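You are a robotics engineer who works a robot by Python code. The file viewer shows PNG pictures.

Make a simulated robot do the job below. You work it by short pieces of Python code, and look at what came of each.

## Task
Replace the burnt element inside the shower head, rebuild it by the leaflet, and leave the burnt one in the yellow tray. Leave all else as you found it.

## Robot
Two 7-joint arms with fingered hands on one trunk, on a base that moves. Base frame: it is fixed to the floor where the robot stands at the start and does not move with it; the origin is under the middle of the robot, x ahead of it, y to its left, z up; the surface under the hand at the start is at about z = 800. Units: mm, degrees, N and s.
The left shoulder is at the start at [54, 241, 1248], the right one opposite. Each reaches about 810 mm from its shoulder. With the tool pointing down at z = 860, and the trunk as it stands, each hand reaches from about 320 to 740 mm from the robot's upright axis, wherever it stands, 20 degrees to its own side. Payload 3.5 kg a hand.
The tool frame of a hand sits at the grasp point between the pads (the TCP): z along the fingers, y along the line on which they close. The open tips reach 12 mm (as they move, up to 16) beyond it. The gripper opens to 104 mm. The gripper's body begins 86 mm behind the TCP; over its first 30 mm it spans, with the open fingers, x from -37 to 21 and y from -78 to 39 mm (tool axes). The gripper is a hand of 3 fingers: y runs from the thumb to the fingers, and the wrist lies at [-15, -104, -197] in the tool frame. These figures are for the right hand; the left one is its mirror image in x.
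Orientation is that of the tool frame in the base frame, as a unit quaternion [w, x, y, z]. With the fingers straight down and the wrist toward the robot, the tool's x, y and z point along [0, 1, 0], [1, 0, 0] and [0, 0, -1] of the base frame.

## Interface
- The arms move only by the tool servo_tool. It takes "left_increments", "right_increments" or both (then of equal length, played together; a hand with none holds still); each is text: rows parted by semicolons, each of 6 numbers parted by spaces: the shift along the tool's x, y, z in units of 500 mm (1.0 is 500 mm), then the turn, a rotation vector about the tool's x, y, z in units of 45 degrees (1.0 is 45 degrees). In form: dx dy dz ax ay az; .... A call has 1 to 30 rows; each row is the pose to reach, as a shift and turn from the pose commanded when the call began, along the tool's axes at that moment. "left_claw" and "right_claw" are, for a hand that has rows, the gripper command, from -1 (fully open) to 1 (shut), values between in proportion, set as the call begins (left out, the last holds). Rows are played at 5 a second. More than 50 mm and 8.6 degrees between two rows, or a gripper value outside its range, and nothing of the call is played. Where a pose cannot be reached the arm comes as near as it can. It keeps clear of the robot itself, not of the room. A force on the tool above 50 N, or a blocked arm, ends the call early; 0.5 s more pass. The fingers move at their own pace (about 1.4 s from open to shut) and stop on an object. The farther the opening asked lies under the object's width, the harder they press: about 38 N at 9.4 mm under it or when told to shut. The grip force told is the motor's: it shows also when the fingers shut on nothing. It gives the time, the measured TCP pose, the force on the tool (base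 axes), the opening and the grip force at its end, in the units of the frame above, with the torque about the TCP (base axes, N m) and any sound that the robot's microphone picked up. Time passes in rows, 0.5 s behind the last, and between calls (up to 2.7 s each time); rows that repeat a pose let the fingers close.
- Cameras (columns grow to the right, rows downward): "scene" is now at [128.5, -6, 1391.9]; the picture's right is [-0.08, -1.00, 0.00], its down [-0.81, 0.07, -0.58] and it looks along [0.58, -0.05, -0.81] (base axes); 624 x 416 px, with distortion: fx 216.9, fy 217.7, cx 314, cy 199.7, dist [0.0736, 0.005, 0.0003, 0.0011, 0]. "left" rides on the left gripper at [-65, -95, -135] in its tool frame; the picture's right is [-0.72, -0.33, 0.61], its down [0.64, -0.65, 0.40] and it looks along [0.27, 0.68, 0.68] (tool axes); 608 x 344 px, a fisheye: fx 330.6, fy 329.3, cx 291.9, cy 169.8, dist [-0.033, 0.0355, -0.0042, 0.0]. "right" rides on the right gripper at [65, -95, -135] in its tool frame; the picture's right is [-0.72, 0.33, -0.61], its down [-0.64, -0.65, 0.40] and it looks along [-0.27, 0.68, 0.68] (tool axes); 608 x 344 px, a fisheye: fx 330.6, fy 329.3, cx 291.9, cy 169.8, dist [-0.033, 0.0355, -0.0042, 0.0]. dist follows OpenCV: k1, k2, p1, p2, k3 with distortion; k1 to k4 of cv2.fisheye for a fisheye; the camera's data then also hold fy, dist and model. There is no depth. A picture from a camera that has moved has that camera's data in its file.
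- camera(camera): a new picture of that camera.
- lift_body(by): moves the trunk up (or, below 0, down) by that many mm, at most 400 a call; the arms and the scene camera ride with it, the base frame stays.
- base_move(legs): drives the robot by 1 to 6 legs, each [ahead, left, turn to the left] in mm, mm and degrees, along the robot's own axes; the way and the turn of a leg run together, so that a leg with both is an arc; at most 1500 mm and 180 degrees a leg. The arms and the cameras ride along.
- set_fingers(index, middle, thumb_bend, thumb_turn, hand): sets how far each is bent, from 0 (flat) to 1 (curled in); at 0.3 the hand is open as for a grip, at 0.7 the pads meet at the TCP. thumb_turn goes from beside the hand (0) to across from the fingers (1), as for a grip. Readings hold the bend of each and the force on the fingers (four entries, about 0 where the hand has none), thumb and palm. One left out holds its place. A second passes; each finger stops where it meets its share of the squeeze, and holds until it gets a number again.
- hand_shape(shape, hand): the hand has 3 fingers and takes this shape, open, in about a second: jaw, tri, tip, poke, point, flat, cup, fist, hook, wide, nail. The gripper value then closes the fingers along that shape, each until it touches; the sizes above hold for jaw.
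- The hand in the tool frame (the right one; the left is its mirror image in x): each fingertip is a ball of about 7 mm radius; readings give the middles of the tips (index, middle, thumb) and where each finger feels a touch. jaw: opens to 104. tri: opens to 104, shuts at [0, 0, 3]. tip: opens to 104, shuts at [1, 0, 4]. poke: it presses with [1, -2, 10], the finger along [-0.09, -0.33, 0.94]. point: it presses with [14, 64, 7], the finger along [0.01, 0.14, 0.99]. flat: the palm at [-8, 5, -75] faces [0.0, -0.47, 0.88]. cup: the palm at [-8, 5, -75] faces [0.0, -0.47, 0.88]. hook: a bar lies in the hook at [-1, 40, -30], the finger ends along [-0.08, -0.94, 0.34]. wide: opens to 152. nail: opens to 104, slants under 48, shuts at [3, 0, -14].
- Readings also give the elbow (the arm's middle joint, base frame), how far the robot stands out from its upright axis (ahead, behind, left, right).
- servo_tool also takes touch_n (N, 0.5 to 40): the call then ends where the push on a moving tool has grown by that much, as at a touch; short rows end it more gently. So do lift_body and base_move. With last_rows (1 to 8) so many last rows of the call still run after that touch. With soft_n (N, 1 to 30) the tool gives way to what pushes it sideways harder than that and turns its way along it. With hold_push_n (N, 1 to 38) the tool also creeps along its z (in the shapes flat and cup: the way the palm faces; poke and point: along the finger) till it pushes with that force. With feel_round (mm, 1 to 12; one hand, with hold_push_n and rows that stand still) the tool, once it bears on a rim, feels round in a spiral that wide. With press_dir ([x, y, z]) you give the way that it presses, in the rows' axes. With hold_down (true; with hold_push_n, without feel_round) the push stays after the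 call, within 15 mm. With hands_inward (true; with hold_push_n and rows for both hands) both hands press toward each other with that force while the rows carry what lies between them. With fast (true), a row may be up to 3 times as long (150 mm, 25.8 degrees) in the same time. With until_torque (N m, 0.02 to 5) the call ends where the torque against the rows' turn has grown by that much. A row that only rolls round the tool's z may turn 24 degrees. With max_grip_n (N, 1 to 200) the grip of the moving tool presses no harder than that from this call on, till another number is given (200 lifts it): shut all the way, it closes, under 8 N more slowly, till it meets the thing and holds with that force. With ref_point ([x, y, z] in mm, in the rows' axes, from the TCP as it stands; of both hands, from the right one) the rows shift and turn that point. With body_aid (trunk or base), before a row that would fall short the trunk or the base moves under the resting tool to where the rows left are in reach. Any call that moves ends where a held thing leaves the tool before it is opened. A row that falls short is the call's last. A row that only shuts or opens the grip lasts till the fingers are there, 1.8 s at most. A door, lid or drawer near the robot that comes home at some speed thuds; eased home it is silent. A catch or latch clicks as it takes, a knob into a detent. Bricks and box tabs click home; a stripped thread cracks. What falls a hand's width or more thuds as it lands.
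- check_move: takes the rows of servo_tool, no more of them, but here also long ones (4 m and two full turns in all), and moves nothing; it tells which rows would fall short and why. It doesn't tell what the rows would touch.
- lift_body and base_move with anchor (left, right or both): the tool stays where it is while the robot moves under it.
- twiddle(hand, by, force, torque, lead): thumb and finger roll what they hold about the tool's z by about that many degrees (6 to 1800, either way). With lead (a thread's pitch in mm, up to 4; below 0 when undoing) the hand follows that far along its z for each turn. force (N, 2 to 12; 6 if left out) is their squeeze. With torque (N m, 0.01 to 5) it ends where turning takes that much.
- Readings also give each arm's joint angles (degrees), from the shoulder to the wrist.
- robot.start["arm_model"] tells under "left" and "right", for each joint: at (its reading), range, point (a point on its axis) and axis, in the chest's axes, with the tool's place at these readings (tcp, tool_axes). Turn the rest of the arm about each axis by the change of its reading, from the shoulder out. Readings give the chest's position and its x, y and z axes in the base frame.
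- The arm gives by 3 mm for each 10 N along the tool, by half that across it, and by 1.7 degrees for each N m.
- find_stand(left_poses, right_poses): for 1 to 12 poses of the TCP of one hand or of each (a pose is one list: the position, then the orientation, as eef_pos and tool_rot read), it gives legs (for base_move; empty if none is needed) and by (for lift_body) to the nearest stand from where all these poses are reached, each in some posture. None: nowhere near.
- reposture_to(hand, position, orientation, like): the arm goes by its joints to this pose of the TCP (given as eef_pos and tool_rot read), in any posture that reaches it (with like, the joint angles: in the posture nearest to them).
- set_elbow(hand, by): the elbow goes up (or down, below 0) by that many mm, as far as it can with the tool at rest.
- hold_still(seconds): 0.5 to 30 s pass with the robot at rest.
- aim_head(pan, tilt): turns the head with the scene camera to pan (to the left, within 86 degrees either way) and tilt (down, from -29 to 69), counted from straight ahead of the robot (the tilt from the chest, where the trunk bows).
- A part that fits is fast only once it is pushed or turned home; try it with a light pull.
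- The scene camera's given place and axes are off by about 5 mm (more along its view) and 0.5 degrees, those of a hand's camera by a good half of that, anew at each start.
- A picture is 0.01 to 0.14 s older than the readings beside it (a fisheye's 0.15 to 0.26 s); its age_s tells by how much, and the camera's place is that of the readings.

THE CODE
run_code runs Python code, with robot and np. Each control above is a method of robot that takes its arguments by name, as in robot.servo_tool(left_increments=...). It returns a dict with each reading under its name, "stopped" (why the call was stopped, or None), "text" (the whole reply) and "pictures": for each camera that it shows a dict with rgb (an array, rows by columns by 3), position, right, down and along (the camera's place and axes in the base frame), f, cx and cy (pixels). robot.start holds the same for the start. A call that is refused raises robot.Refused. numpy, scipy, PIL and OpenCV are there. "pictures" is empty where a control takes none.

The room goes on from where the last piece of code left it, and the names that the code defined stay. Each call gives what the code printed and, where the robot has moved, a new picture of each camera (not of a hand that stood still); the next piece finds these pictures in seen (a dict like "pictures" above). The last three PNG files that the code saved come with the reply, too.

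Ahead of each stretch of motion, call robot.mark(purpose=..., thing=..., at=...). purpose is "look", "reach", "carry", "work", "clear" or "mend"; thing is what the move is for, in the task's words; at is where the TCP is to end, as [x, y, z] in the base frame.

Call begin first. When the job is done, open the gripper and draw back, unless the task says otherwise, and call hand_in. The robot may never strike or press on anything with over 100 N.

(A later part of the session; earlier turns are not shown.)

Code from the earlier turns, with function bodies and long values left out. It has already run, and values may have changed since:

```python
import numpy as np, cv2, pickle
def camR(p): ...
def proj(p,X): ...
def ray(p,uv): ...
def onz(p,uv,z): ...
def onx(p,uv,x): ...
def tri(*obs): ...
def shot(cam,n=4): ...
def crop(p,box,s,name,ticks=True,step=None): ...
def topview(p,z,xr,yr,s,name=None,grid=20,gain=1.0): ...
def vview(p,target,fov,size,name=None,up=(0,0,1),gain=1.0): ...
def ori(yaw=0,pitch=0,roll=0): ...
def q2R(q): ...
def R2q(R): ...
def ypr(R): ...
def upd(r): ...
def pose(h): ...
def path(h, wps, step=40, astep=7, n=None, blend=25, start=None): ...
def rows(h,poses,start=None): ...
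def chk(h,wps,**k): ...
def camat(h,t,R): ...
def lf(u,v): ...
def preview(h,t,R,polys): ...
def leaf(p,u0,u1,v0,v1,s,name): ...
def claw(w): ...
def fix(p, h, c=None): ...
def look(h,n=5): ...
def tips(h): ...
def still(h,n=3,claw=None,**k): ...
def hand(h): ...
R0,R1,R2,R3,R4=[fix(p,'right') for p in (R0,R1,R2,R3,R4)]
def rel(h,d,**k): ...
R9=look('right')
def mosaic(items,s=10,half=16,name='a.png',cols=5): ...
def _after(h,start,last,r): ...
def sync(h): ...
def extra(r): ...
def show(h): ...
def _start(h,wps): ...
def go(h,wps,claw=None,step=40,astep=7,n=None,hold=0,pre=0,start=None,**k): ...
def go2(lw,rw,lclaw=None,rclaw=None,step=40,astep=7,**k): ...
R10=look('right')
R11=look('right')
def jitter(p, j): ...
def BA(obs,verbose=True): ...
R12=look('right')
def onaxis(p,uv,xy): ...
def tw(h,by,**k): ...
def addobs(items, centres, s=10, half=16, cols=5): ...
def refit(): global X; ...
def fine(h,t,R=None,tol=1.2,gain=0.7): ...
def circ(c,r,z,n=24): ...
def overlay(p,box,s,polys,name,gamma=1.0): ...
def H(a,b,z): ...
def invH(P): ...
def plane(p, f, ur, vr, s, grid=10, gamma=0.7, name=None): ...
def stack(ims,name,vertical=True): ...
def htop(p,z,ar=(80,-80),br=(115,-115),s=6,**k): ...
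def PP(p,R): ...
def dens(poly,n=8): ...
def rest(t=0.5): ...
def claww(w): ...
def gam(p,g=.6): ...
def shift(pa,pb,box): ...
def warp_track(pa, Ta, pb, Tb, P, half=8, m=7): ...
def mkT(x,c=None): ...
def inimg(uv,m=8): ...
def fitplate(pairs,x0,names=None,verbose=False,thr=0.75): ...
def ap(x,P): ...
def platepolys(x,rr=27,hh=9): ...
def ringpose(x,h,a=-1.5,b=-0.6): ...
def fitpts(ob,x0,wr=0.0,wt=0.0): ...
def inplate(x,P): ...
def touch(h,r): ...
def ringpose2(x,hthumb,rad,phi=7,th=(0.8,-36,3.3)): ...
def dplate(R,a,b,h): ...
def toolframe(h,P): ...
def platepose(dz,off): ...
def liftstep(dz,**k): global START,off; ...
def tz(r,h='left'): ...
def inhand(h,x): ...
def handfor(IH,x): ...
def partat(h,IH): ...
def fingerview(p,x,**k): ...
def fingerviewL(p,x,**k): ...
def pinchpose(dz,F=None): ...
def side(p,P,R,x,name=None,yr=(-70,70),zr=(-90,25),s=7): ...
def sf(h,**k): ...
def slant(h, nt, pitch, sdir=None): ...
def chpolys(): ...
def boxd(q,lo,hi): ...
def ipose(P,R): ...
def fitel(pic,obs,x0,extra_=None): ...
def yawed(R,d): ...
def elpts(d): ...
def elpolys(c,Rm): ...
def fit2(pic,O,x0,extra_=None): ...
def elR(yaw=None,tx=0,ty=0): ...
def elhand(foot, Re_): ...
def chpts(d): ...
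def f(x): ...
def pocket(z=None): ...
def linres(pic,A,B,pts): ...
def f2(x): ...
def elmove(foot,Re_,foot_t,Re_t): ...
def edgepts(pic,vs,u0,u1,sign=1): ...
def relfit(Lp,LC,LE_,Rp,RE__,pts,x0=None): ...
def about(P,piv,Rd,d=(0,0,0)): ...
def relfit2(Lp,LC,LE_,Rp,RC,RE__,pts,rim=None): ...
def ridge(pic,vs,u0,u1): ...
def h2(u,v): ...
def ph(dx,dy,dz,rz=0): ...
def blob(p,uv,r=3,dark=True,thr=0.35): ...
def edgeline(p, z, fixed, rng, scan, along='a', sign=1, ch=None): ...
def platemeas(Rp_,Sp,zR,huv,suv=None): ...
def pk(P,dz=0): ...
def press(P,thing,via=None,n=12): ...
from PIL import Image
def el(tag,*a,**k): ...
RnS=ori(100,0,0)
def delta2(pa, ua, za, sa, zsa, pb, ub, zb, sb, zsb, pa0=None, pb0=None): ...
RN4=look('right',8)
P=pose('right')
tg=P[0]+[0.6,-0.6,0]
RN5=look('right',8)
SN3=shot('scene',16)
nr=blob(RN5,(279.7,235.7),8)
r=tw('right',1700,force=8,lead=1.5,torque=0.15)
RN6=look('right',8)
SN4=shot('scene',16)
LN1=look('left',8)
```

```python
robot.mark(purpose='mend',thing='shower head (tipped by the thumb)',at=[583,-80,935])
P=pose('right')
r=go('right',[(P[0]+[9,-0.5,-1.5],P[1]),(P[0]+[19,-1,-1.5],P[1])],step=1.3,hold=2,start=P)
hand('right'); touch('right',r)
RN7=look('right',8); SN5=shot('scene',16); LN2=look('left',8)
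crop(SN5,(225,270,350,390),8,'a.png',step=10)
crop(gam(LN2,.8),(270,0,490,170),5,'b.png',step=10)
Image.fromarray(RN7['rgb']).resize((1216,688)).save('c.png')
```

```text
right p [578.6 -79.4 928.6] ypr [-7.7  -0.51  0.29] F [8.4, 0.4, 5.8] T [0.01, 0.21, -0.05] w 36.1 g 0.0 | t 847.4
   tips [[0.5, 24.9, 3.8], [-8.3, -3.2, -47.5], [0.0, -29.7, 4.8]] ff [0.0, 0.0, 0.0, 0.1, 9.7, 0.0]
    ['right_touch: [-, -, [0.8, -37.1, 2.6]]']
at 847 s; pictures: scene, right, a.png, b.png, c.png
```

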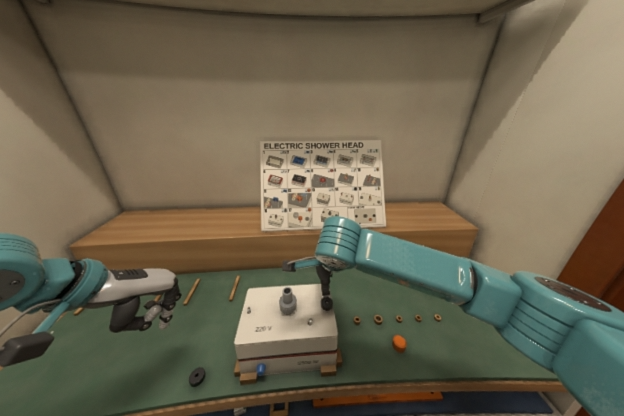

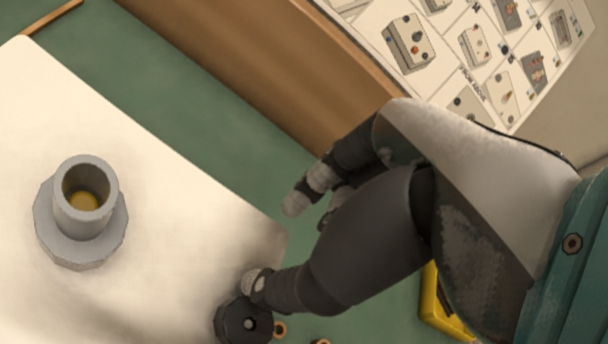

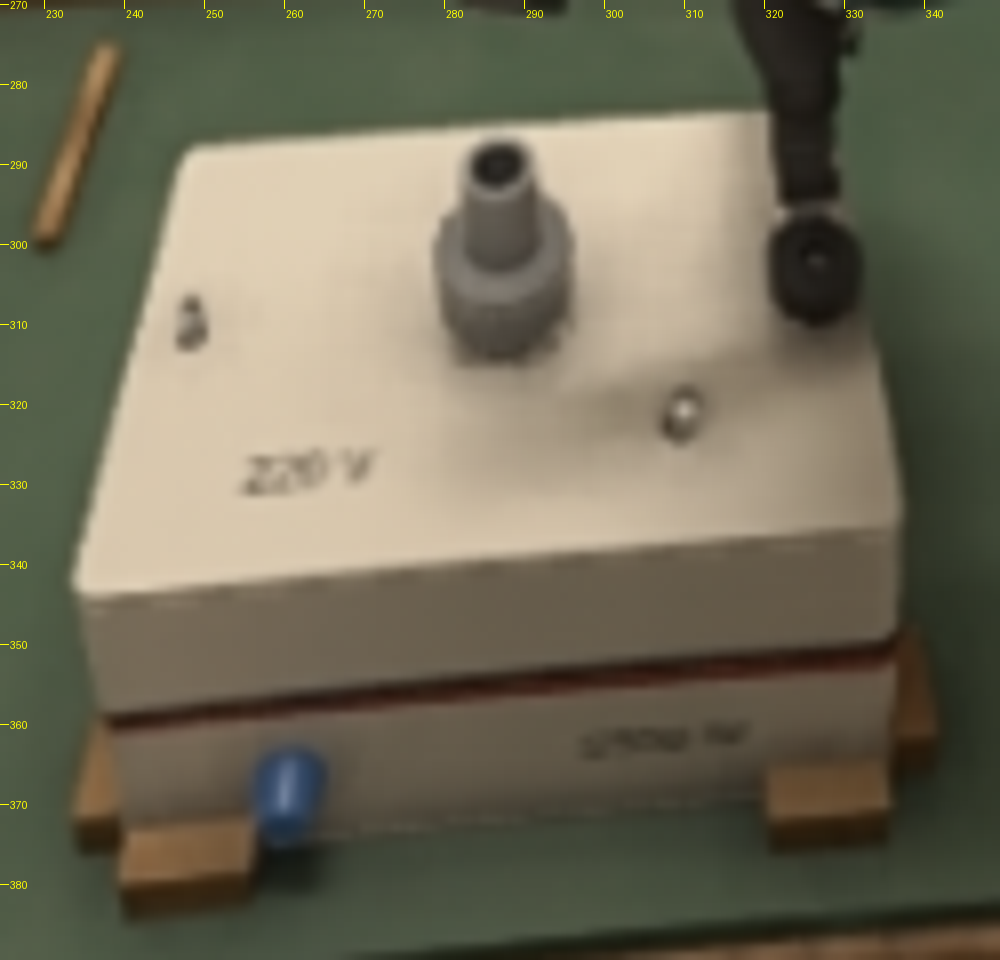

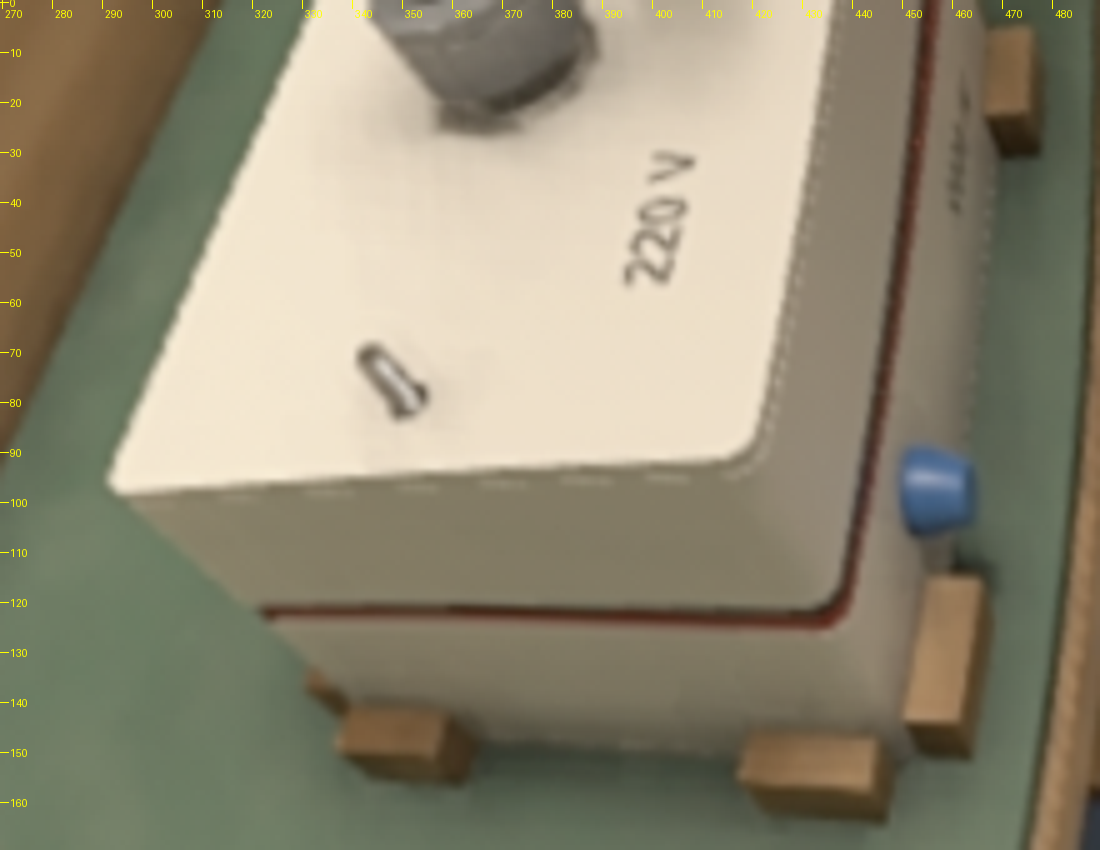

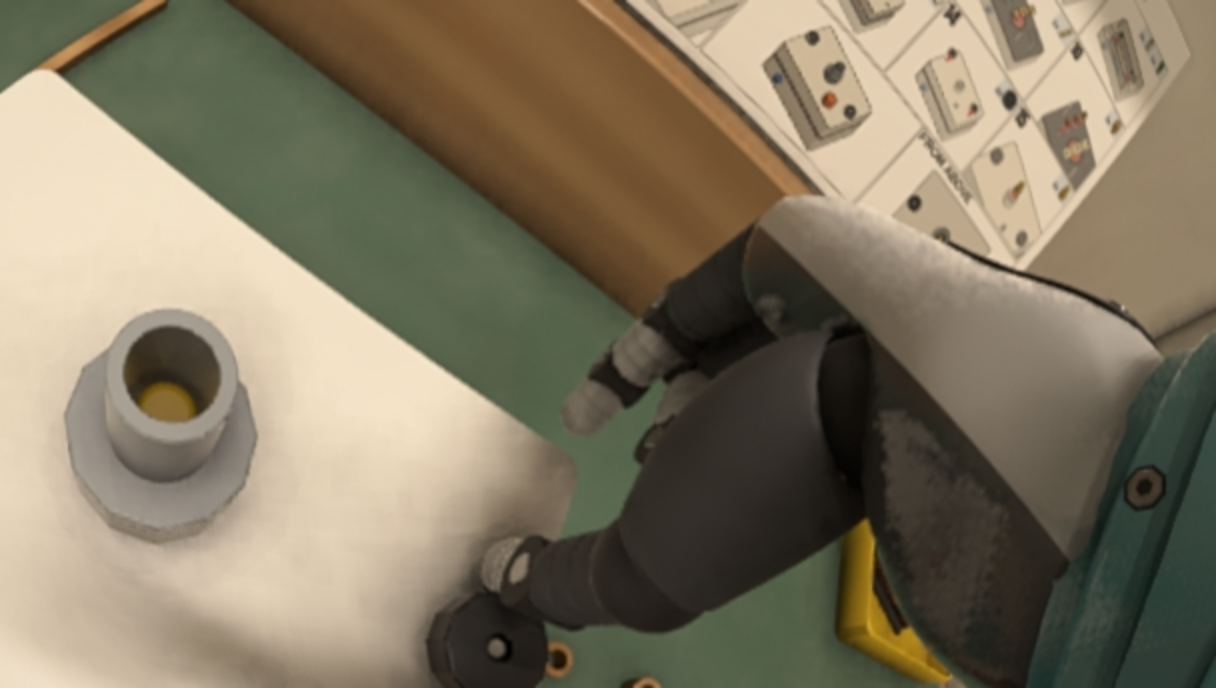

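```python
P=pose('right')
r=go('right',[(P[0]+[10,-0.5,3],P[1]),(P[0]+[14,-0.5,12],P[1]),(P[0]+[8,0,34],P[1])],step=5,hold=2,start=P)
hand('right'); touch('right',r)
RN8=look('right',8); SN6=shot('scene',16); LN3=look('left',8)
crop(SN6,(225,270,350,390),8,'a.png',step=10)
crop(gam(RN8,.6),(160,270,260,344),10,'b.png',step=10)
Image.fromarray(RN8['rgb']).resize((1216,688)).save('c.png')
```

```text
right p [583.4 -78.7 958.7] ypr [-7.29 -0.41  0.06] F [1.3, -0.9, -0.1] T [0.0, 0.02, -0.02] w 33.8 g 0.0 | t 850.2
   tips [[0.5, 24.9, 3.8], [-8.3, -3.2, -47.5], [0.4, -25.7, 4.0]] ff [0.0, 0.1, 0.1, 0.0, 0.0, 0.0]
    []
at 850 s; pictures: scene, right, a.png, b.png, c.png
```

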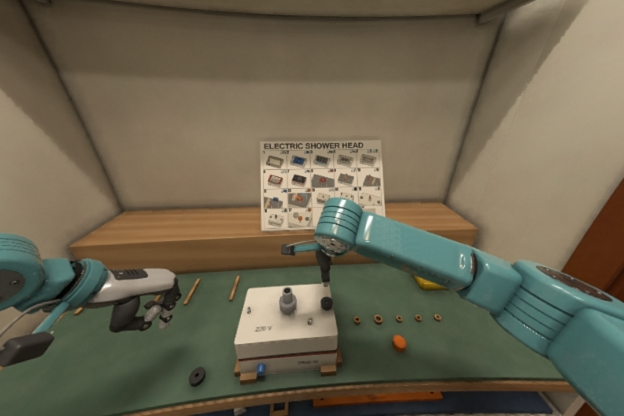

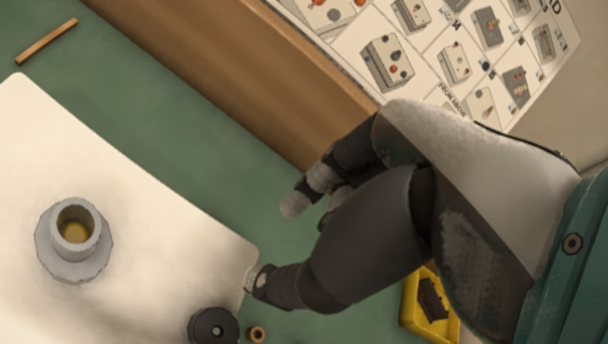

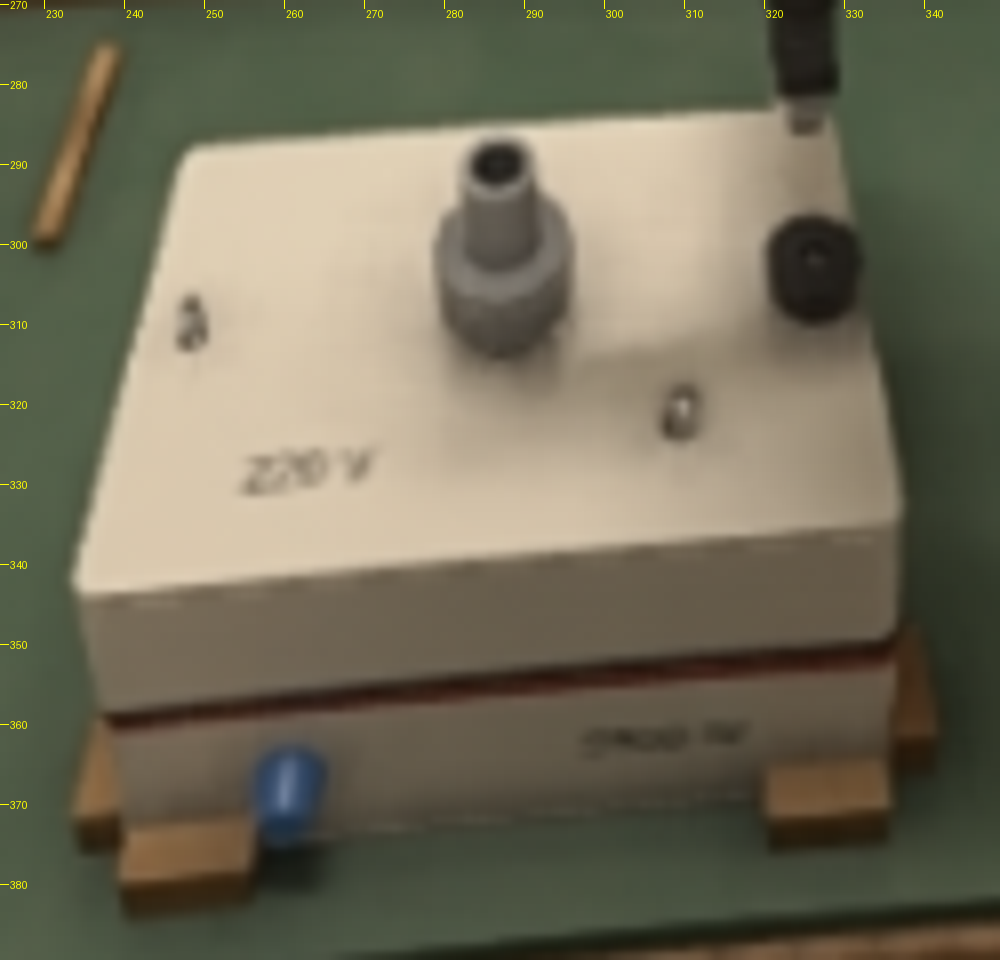

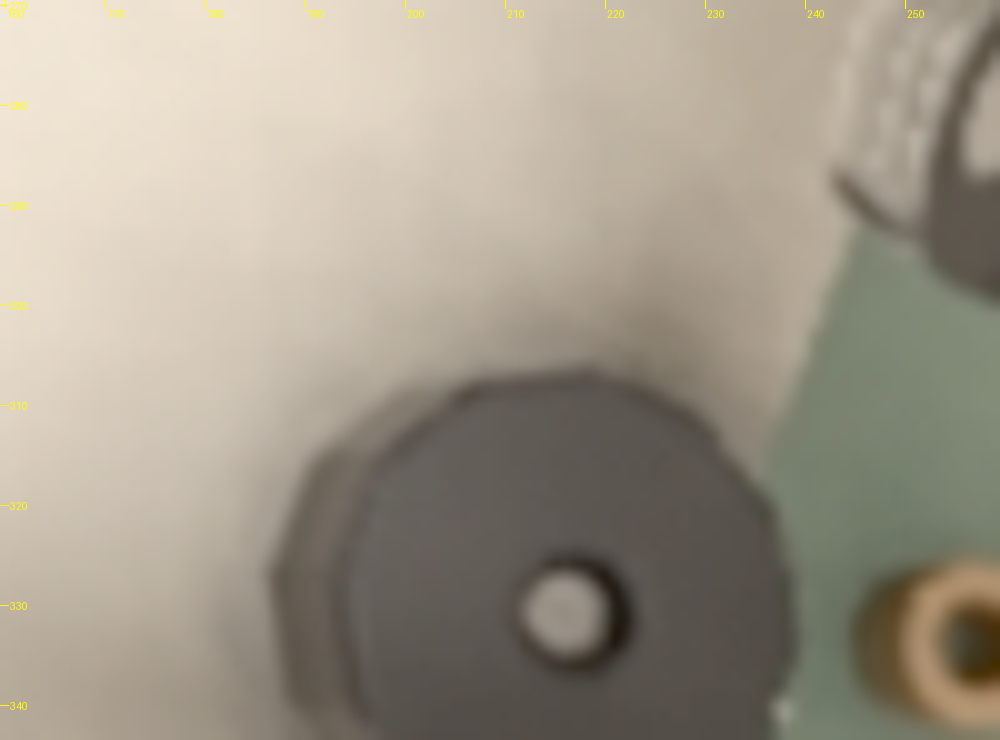

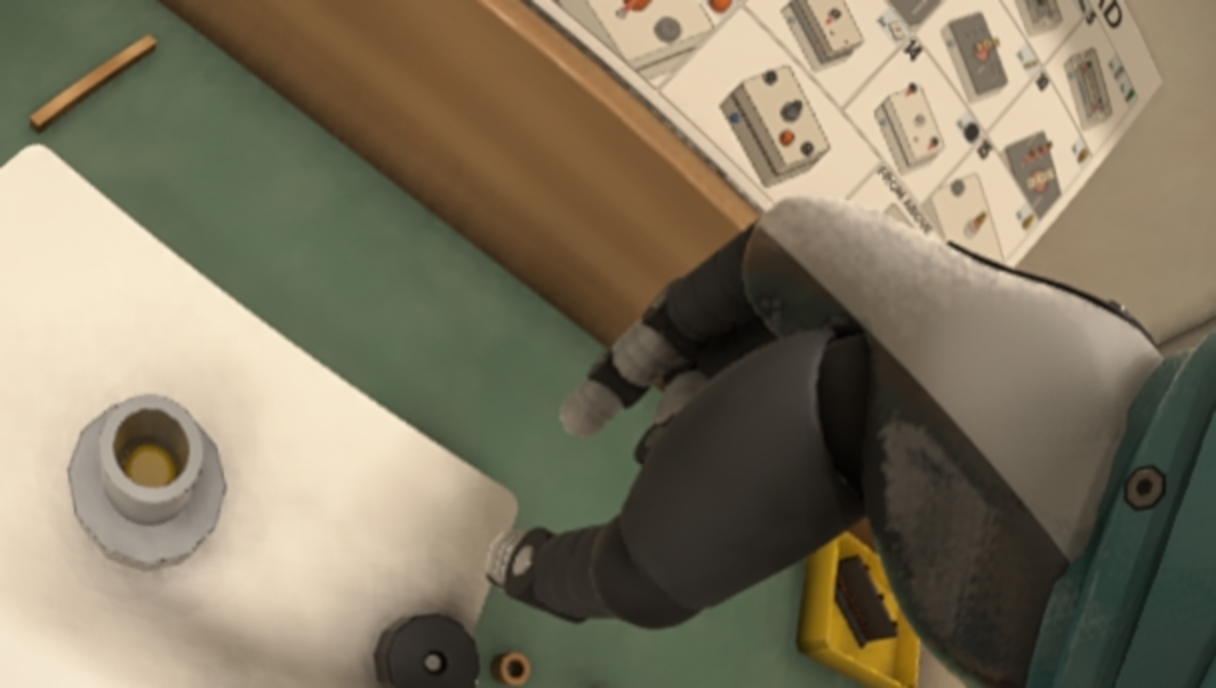

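```python
pics={k:v for k,v in globals().items() if isinstance(v,dict) and 'rgb' in v and 'position' in v}
for k,v in list(pics.items())[:45]:
    print(k,np.round(v['position']),np.round(proj(v,[530,-75.5,929])),np.round(proj(v,[536.5,94,929])))
```

```text
S0 [ 128.   -6. 1392.] [327. 178.] [267. 180.]
L0 [ 306.  101. 1114.] [473. -29.] [341.  80.]
S1 [ 149.  -10. 1436.] [324. 316.] [256. 321.]
R1 [ 566.  -88. 1124.] [-151.  607.] [-329.  226.]
L1 [ 385.  374. 1124.] [ 658. -109.] [594. -50.]
S2 [ 149.  -10. 1436.] [324. 316.] [256. 321.]
R2 [ 621. -216. 1180.] [-386.  475.] [-453.  181.]
S3 [ 149.  -10. 1436.] [324. 316.] [256. 321.]
R3 [ 466.  -32. 1162.] [149. 304.] [-17. 146.]
R4 [ 403.   38. 1106.] [307. 236.] [118.  88.]
R5 [ 405.   41. 1063.] [349. 222.] [135.  47.]
R6 [ 405.   39. 1091.] [319. 232.] [122.  75.]
R7 [ 403. -173.  968.] [ 167. -140.] [  10. -228.]
R8 [ 402. -174.  960.] [ 176. -156.] [  14. -240.]
R9 [ 419.  -42. 1110.] [239. 245.] [105.  49.]
R10 [ 420.  -34. 1068.] [284. 238.] [124.  11.]
R11 [ 441. -149. 1068.] [278. 238.] [311.  62.]
R12 [ 512. -189. 1066.] [276. 236.] [392. 154.]
R13 [ 494. -184. 1069.] [273. 239.] [375. 135.]
R14 [ 495. -184. 1089.] [251. 247.] [359. 145.]
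R15 [ 392. -126.  972.] [297. -43.] [ 123. -184.]
R16 [ 393. -128.  959.] [313. -67.] [ 130. -204.]
L2 [ 393.  145. 1133.] [522.  -5.] [413. 131.]
R17 [ 390. -185. 1109.] [161.  70.] [ 95. -55.]
L3 [ 435.  155. 1102.] [329.  60.] [334. 247.]
L4 [ 438.  152. 1060.] [304.  30.] [298. 233.]
L5 [ 498.  -12. 1065.] [661. 218.] [302. 238.]
L6 [ 534.  -17. 1073.] [643. 371.] [316. 239.]
L7 [378. 147. 967.] [ 451. -190.] [266. -54.]
L8 [377. 148. 958.] [ 446. -201.] [256. -66.]
R18 [ 432.   56. 1134.] [296. 337.] [138. 168.]
L9 [ 381.  220. 1099.] [487. -70.] [409.  44.]
RC0 [ 432.   57. 1068.] [364. 335.] [174. 120.]
LC0 [ 381.  219. 1098.] [487. -70.] [409.  43.]
RC1 [ 433.   56. 1080.] [349. 336.] [166. 130.]
LC1 [ 381.  220. 1098.] [487. -70.] [409.  43.]
RC2 [ 431.   58. 1150.] [288. 338.] [140. 178.]
LC2 [ 381.  220. 1098.] [487. -70.] [409.  43.]
S4 [ 145.  -10. 1448.] [324. 318.] [257. 323.]
RC3 [ 556. -194. 1029.] [-164.   62.] [-161. -122.]
RC4 [ 556. -193. 1007.] [-188.   19.] [-165. -156.]
LP0 [ 381.  220. 1098.] [487. -70.] [409.  43.]
S5 [ 145.  -10. 1448.] [324. 318.] [257. 323.]
RC5 [ 556. -193. 1007.] [-188.   18.] [-164. -156.]
RP1 [ 459. -190. 1095.] [164. 109.] [161. -36.]
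at 850 s; pictures: none, as the robot has not moved
```

```python
def side(items,name,s=10,g=.6):
    ims=[]
    for p,c,rr in items:
        box=(int(c[0]-rr),int(c[1]-rr),int(c[0]+rr),int(c[1]+rr)); crop(gam(p,g),box,s*30/rr,'a1.png',step=10); ims.append(Image.open('a1.png').copy())
    M=Image.new('RGB',(sum(i.width for i in ims),ims[0].height)); x=0
    for i in ims: M.paste(i,(x,0)); x+=i.width
    M.save(name)
side([(R9,(236,245),30),(R3,(149,304),30),(RN8,(214,325),30)],'a.png',s=8)
for p,c in ((R9,(239,245)),(R3,(149,304)),(RN8,(216,331))):
    X=np.array([530,-75.5,929.]); print(proj(p,X+[0,0,1])-proj(p,X), np.linalg.norm(X-p['position']))
print(onz(RN8,(217,331),929),onz(RN8,(217,331),927))
```

```text
[ 0.75 -0.35] 215.24388272341437
[ 0.39 -0.16] 245.83167869956665
[0.8  0.02] 181.72303664109873
[530.12 -75.58 929.  ] [530.46 -76.46 927.  ]
at 850 s; pictures: a1.png, a.png
```

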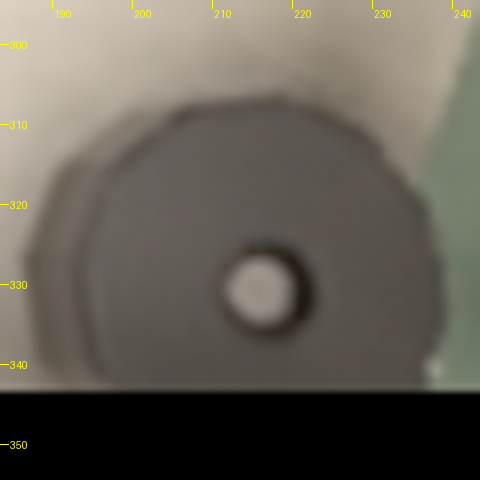

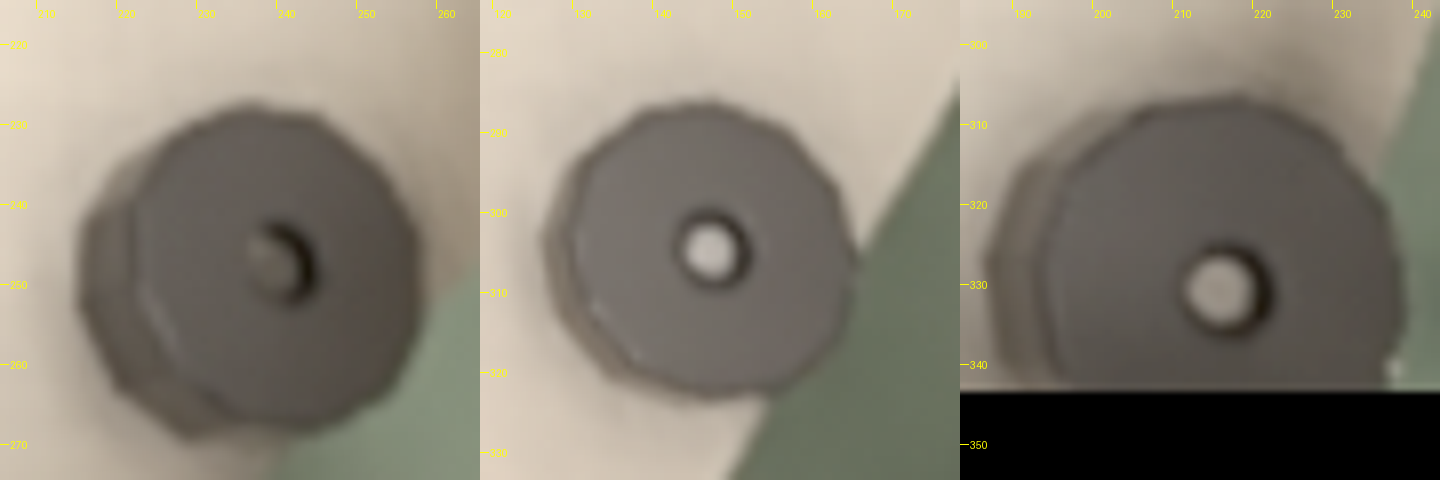

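```python
robot.mark(purpose='mend',thing='right thumb nut (grip it again to tighten)',at=[530.5,-75.5,928])
P=pose('right')
Rt=ori(45,0,0)
r=go('right',[(np.array([555,-77,960.]),ori(20,0,0)),(np.array([532,-75.7,950.]),ori(43,0,0)),(np.array([530.7,-75.5,940.]),Rt)],claw=claw(42),step=12,hold=2,start=P)
RN9=look('right',6); SN7=shot('scene',12)
crop(gam(RN9,.6),(200,170,340,310),6,'a.png',step=10)
hb=blob(RN9,proj(RN9,[530.3,-75.5,929]),8); print(hb,onz(RN9,hb,929)); hand('right')
```

```text
right p [533.  -73.8 941.2] ypr [44.82  0.04 -0.11] F [-0.4, -0.3, 0.0] T [-0.01, 0.01, 0.01] w 39.3 g 0.0 | t 852.6
[267.63 244.57] [530.42 -75.48 929.  ]
   tips [[-0.3, 27.6, 4.5], [-8.3, -3.2, -47.5], [0.0, -28.6, 4.0]] ff [0.0, 0.1, 0.0, 0.0, 0.0, 0.0]
at 853 s; pictures: scene, right, a.png
```

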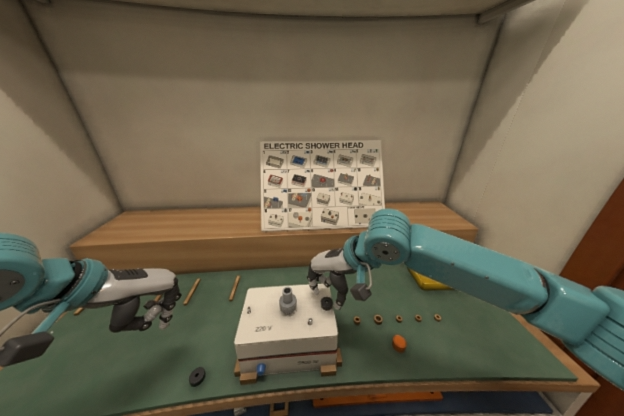

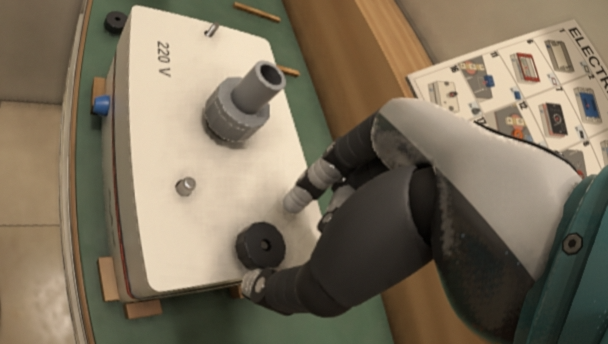

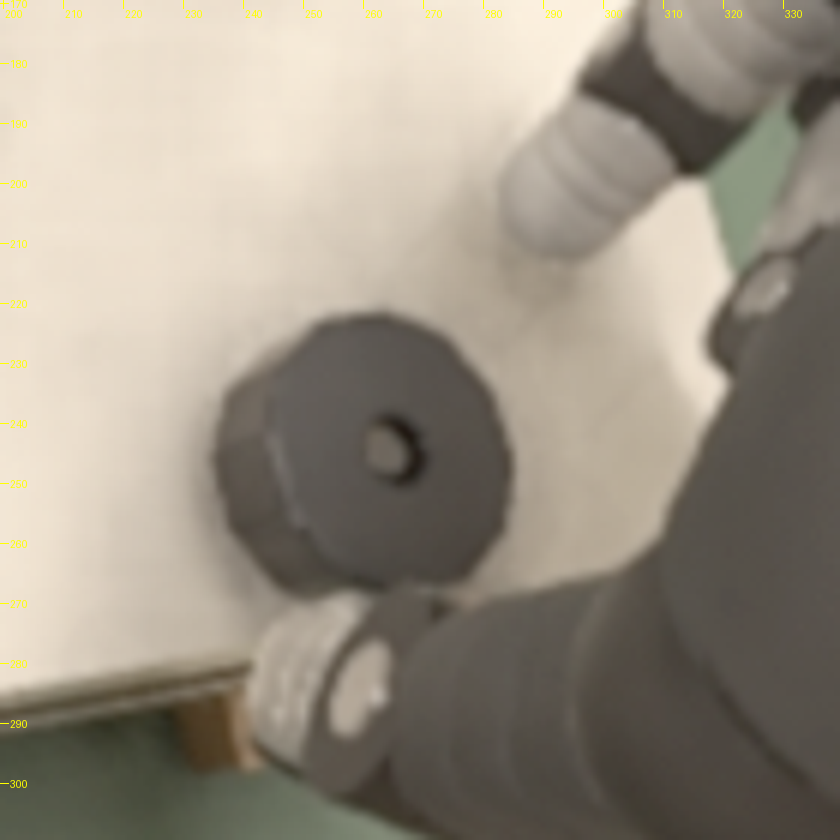

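```python
Xg=onz(RN4,(279.6,235.4),945.8)-np.array([531.6,-74.2,944.6]); Xg_t=RnS.T@Xg; print('nut in tool (cam)',Xg_t)
Xn=onz(RN9,(264.8,244.6),929); P=pose('right')
tg=Xn-Rt@Xg_t; print(Xn,tg)
r=go('right',[(np.array([tg[0],tg[1],934.]),Rt),(np.array([tg[0],tg[1],928.]),Rt)],step=6,hold=2,start=P,touch_n=4)
RNa=look('right',6)
crop(gam(RNa,.6),(200,170,340,310),6,'a.png',step=10); hand('right')
```

```text
nut in tool (cam) [ 3.51 -1.48 -1.2 ]
[528.54 -75.2  929.  ] [532.06 -76.63 927.8 ]
right p [529.7 -79.3 928.9] ypr [45.23  0.04 -0.11] F [0.3, 0.0, -0.2] T [-0.02, 0.0, 0.02] w 39.3 g 0.1 | t 854.0
   tips [[-0.3, 27.6, 4.5], [-8.3, -3.2, -47.5], [0.0, -28.6, 4.0]] ff [0.0, 0.0, 0.0, 0.0, 0.0, 0.0]
at 854 s; pictures: scene, right, a.png
```

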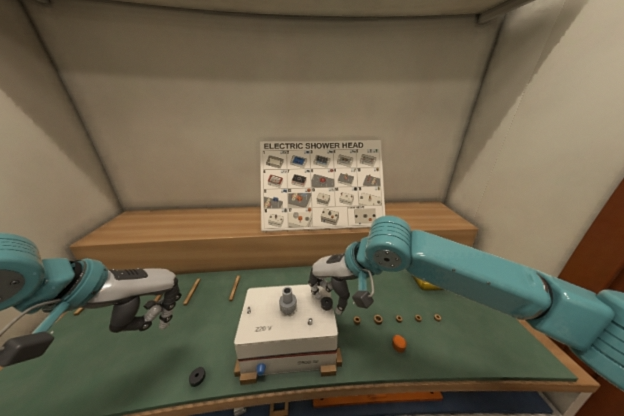

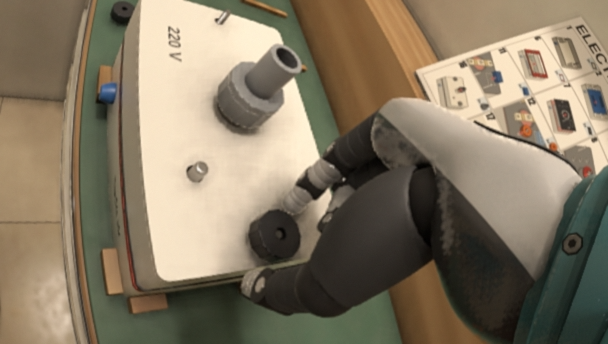

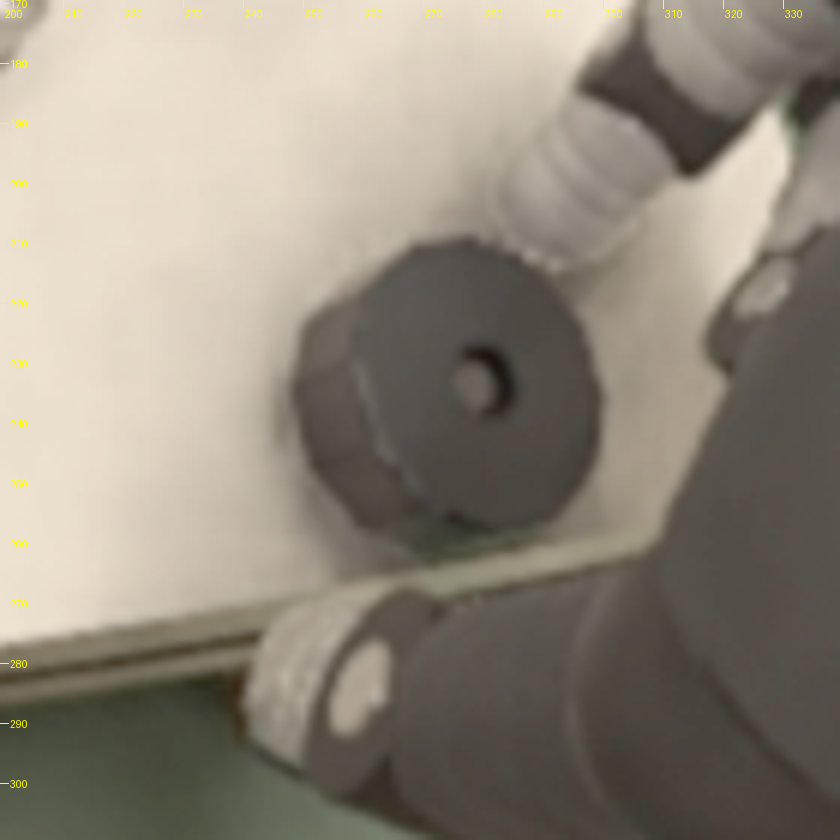

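```python
P=pose('right')
r=go('right',[(P[0]+[0.6,1.6,-0.8],Rt)],claw=claw(32),hold=1,start=P)
r=still('right',3,claw=1,max_grip_n=14)
hand('right'); touch('right',r)
RNb=look('right',6)
crop(gam(RNb,.6),(200,170,340,310),6,'a.png',step=10)
```

```text
right p [530.9 -76.9 926.9] ypr [44.72 -0.28  0.38] F [-0.2, 0.1, 0.3] T [0.01, -0.02, 0.0] w 32.4 g 0.1 | t 854.9
right p [532.  -77.4 927. ] ypr [44.61 -0.34  0.23] F [2.9, -3.0, 0.1] T [-0.01, 0.01, -0.05] w 18.7 g 13.9 | t 856.7
   tips [[1.5, 13.7, 3.6], [-9.0, -3.1, -56.6], [0.3, -19.0, 2.7]] ff [13.0, 0.0, 0.1, 0.0, 11.8, 0.0]
    ['right_touch: [[1.7, 13.2, 3.6], -, [0.2, -13.9, 2.5]]']
at 857 s; pictures: scene, right, a.png
```

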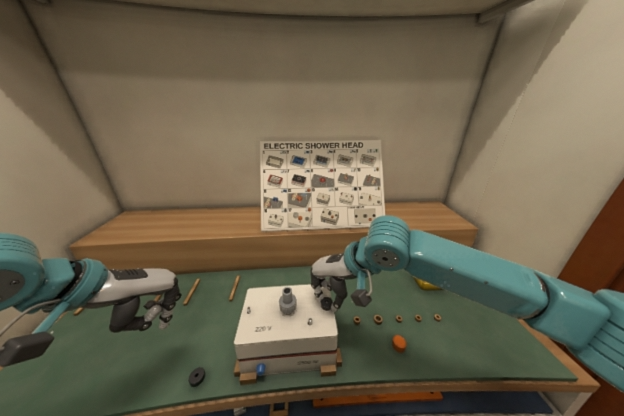

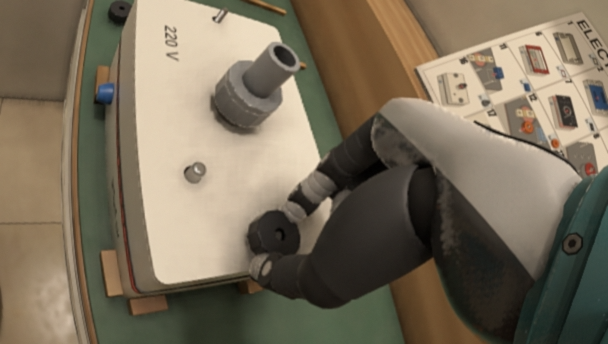

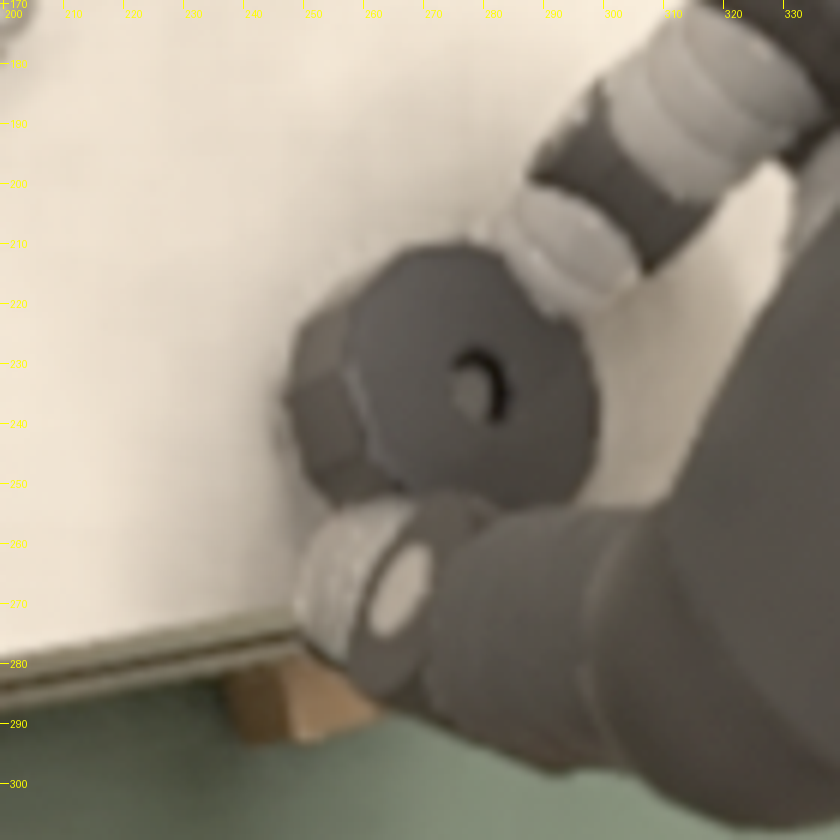

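```python
robot.mark(purpose='work',thing='right thumb nut',at=[531,-76.5,927])
r=still('right',2,claw=1,max_grip_n=9); hand('right'); touch('right',r)
P=pose('right')
r=go('right',[(P[0]+[-0.3,0.3,-0.1],yawed(P[1],-45))],astep=5,hold=1,start=P,until_torque=0.12)
hand('right'); touch('right',r)
RNc=look('right',6)
side([(RNb,(274,236),40),(RNc,(274,236),40)],'a.png',s=12)
```

```text
right p [531.6 -77.2 927. ] ypr [44.72 -0.24  0.27] F [1.4, -3.1, 0.9] T [0.06, -0.03, -0.03] w 18.3 g 9.1 | t 857.6
   tips [[1.7, 14.9, 4.2], [-8.1, -2.6, -58.7], [0.3, -19.0, 2.7]] ff [8.4, 0.0, 0.0, 0.0, 8.3, 0.0]
    ['right_touch: [[1.1, 12.7, 3.8], -, [2.0, -14.2, 2.0]]']
right p [531.7 -77.2 926.5] ypr [ 0.   -0.    0.32] F [0.2, -2.7, 1.9] T [0.0, -0.02, 0.01] w 15.0 g 9.3 | t 860.7
   tips [[0.0, 12.5, 3.5], [-8.1, -2.6, -58.7], [-3.4, -15.8, 3.5]] ff [9.0, 0.0, 0.0, 0.0, 8.2, 0.0]
    ['right_touch: [[1.1, 12.2, 4.9], -, [-1.8, -15.2, 2.9]]']
at 861 s; pictures: scene, right, a1.png, a.png
```

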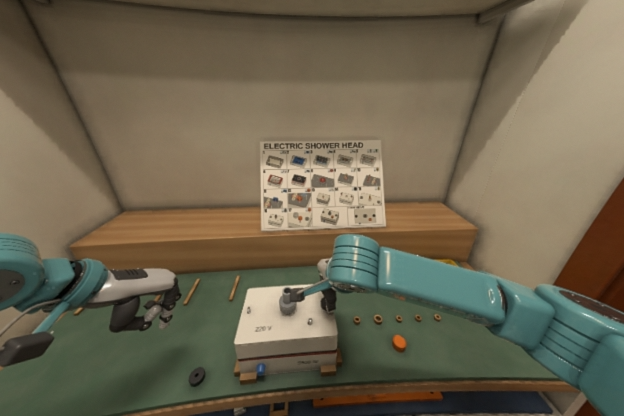

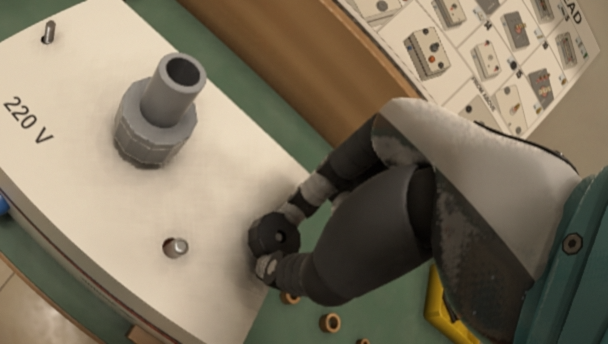

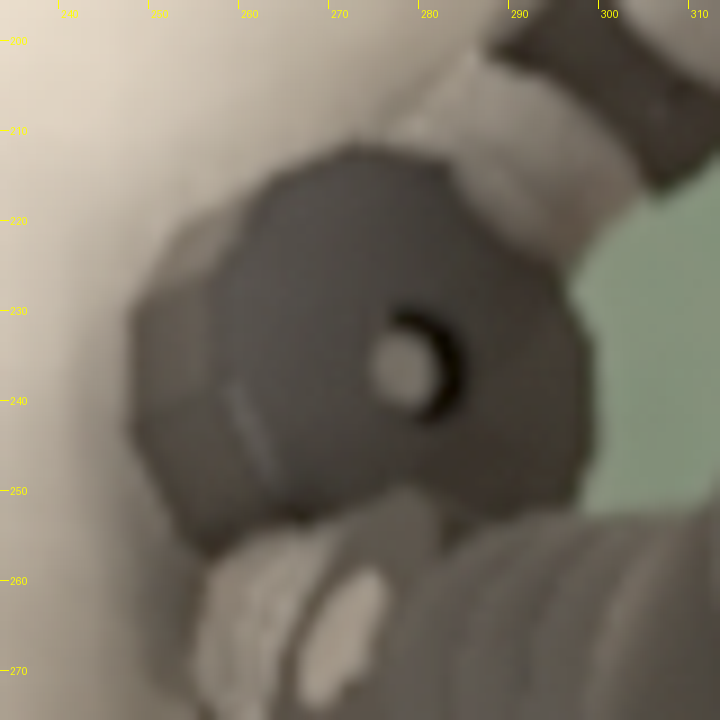

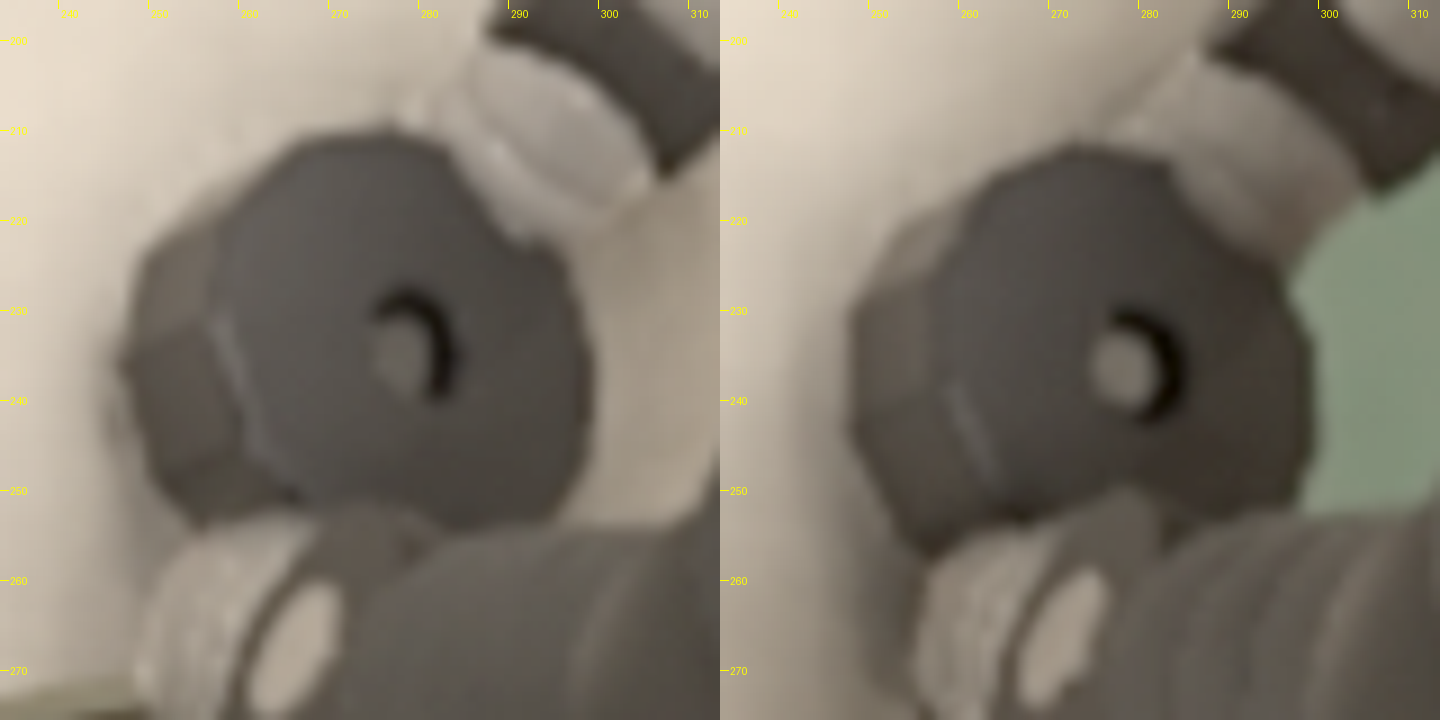

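```python
P=pose('right')
r=go('right',[(P[0]+[0,0,0.2],yawed(P[1],-20))],astep=5,hold=1,start=P,until_torque=0.08)
hand('right'); touch('right',r)
RNd=look('right',6)
side([(RNc,(274,236),40),(RNd,(274,236),40)],'a.png',s=12)
side([(R10,(274,236),40),(R11,(274,236),40),(R12,(274,236),40)],'b.png',s=8)
```

```text
right p [531.3 -76.9 926.9] ypr [-20.27   0.22   0.12] F [0.6, -3.6, 0.3] T [0.0, -0.03, 0.01] w 16.3 g 8.7 | t 862.2
   tips [[0.0, 12.5, 3.5], [-8.1, -2.5, -59.0], [-4.4, -16.4, 2.2]] ff [9.4, 0.1, 0.0, 0.1, 8.1, 0.0]
    ['right_touch: [[-0.1, 12.8, 4.2], -, [-3.4, -15.0, 1.9]]']
at 862 s; pictures: scene, right, a.png, a1.png, b.png
```

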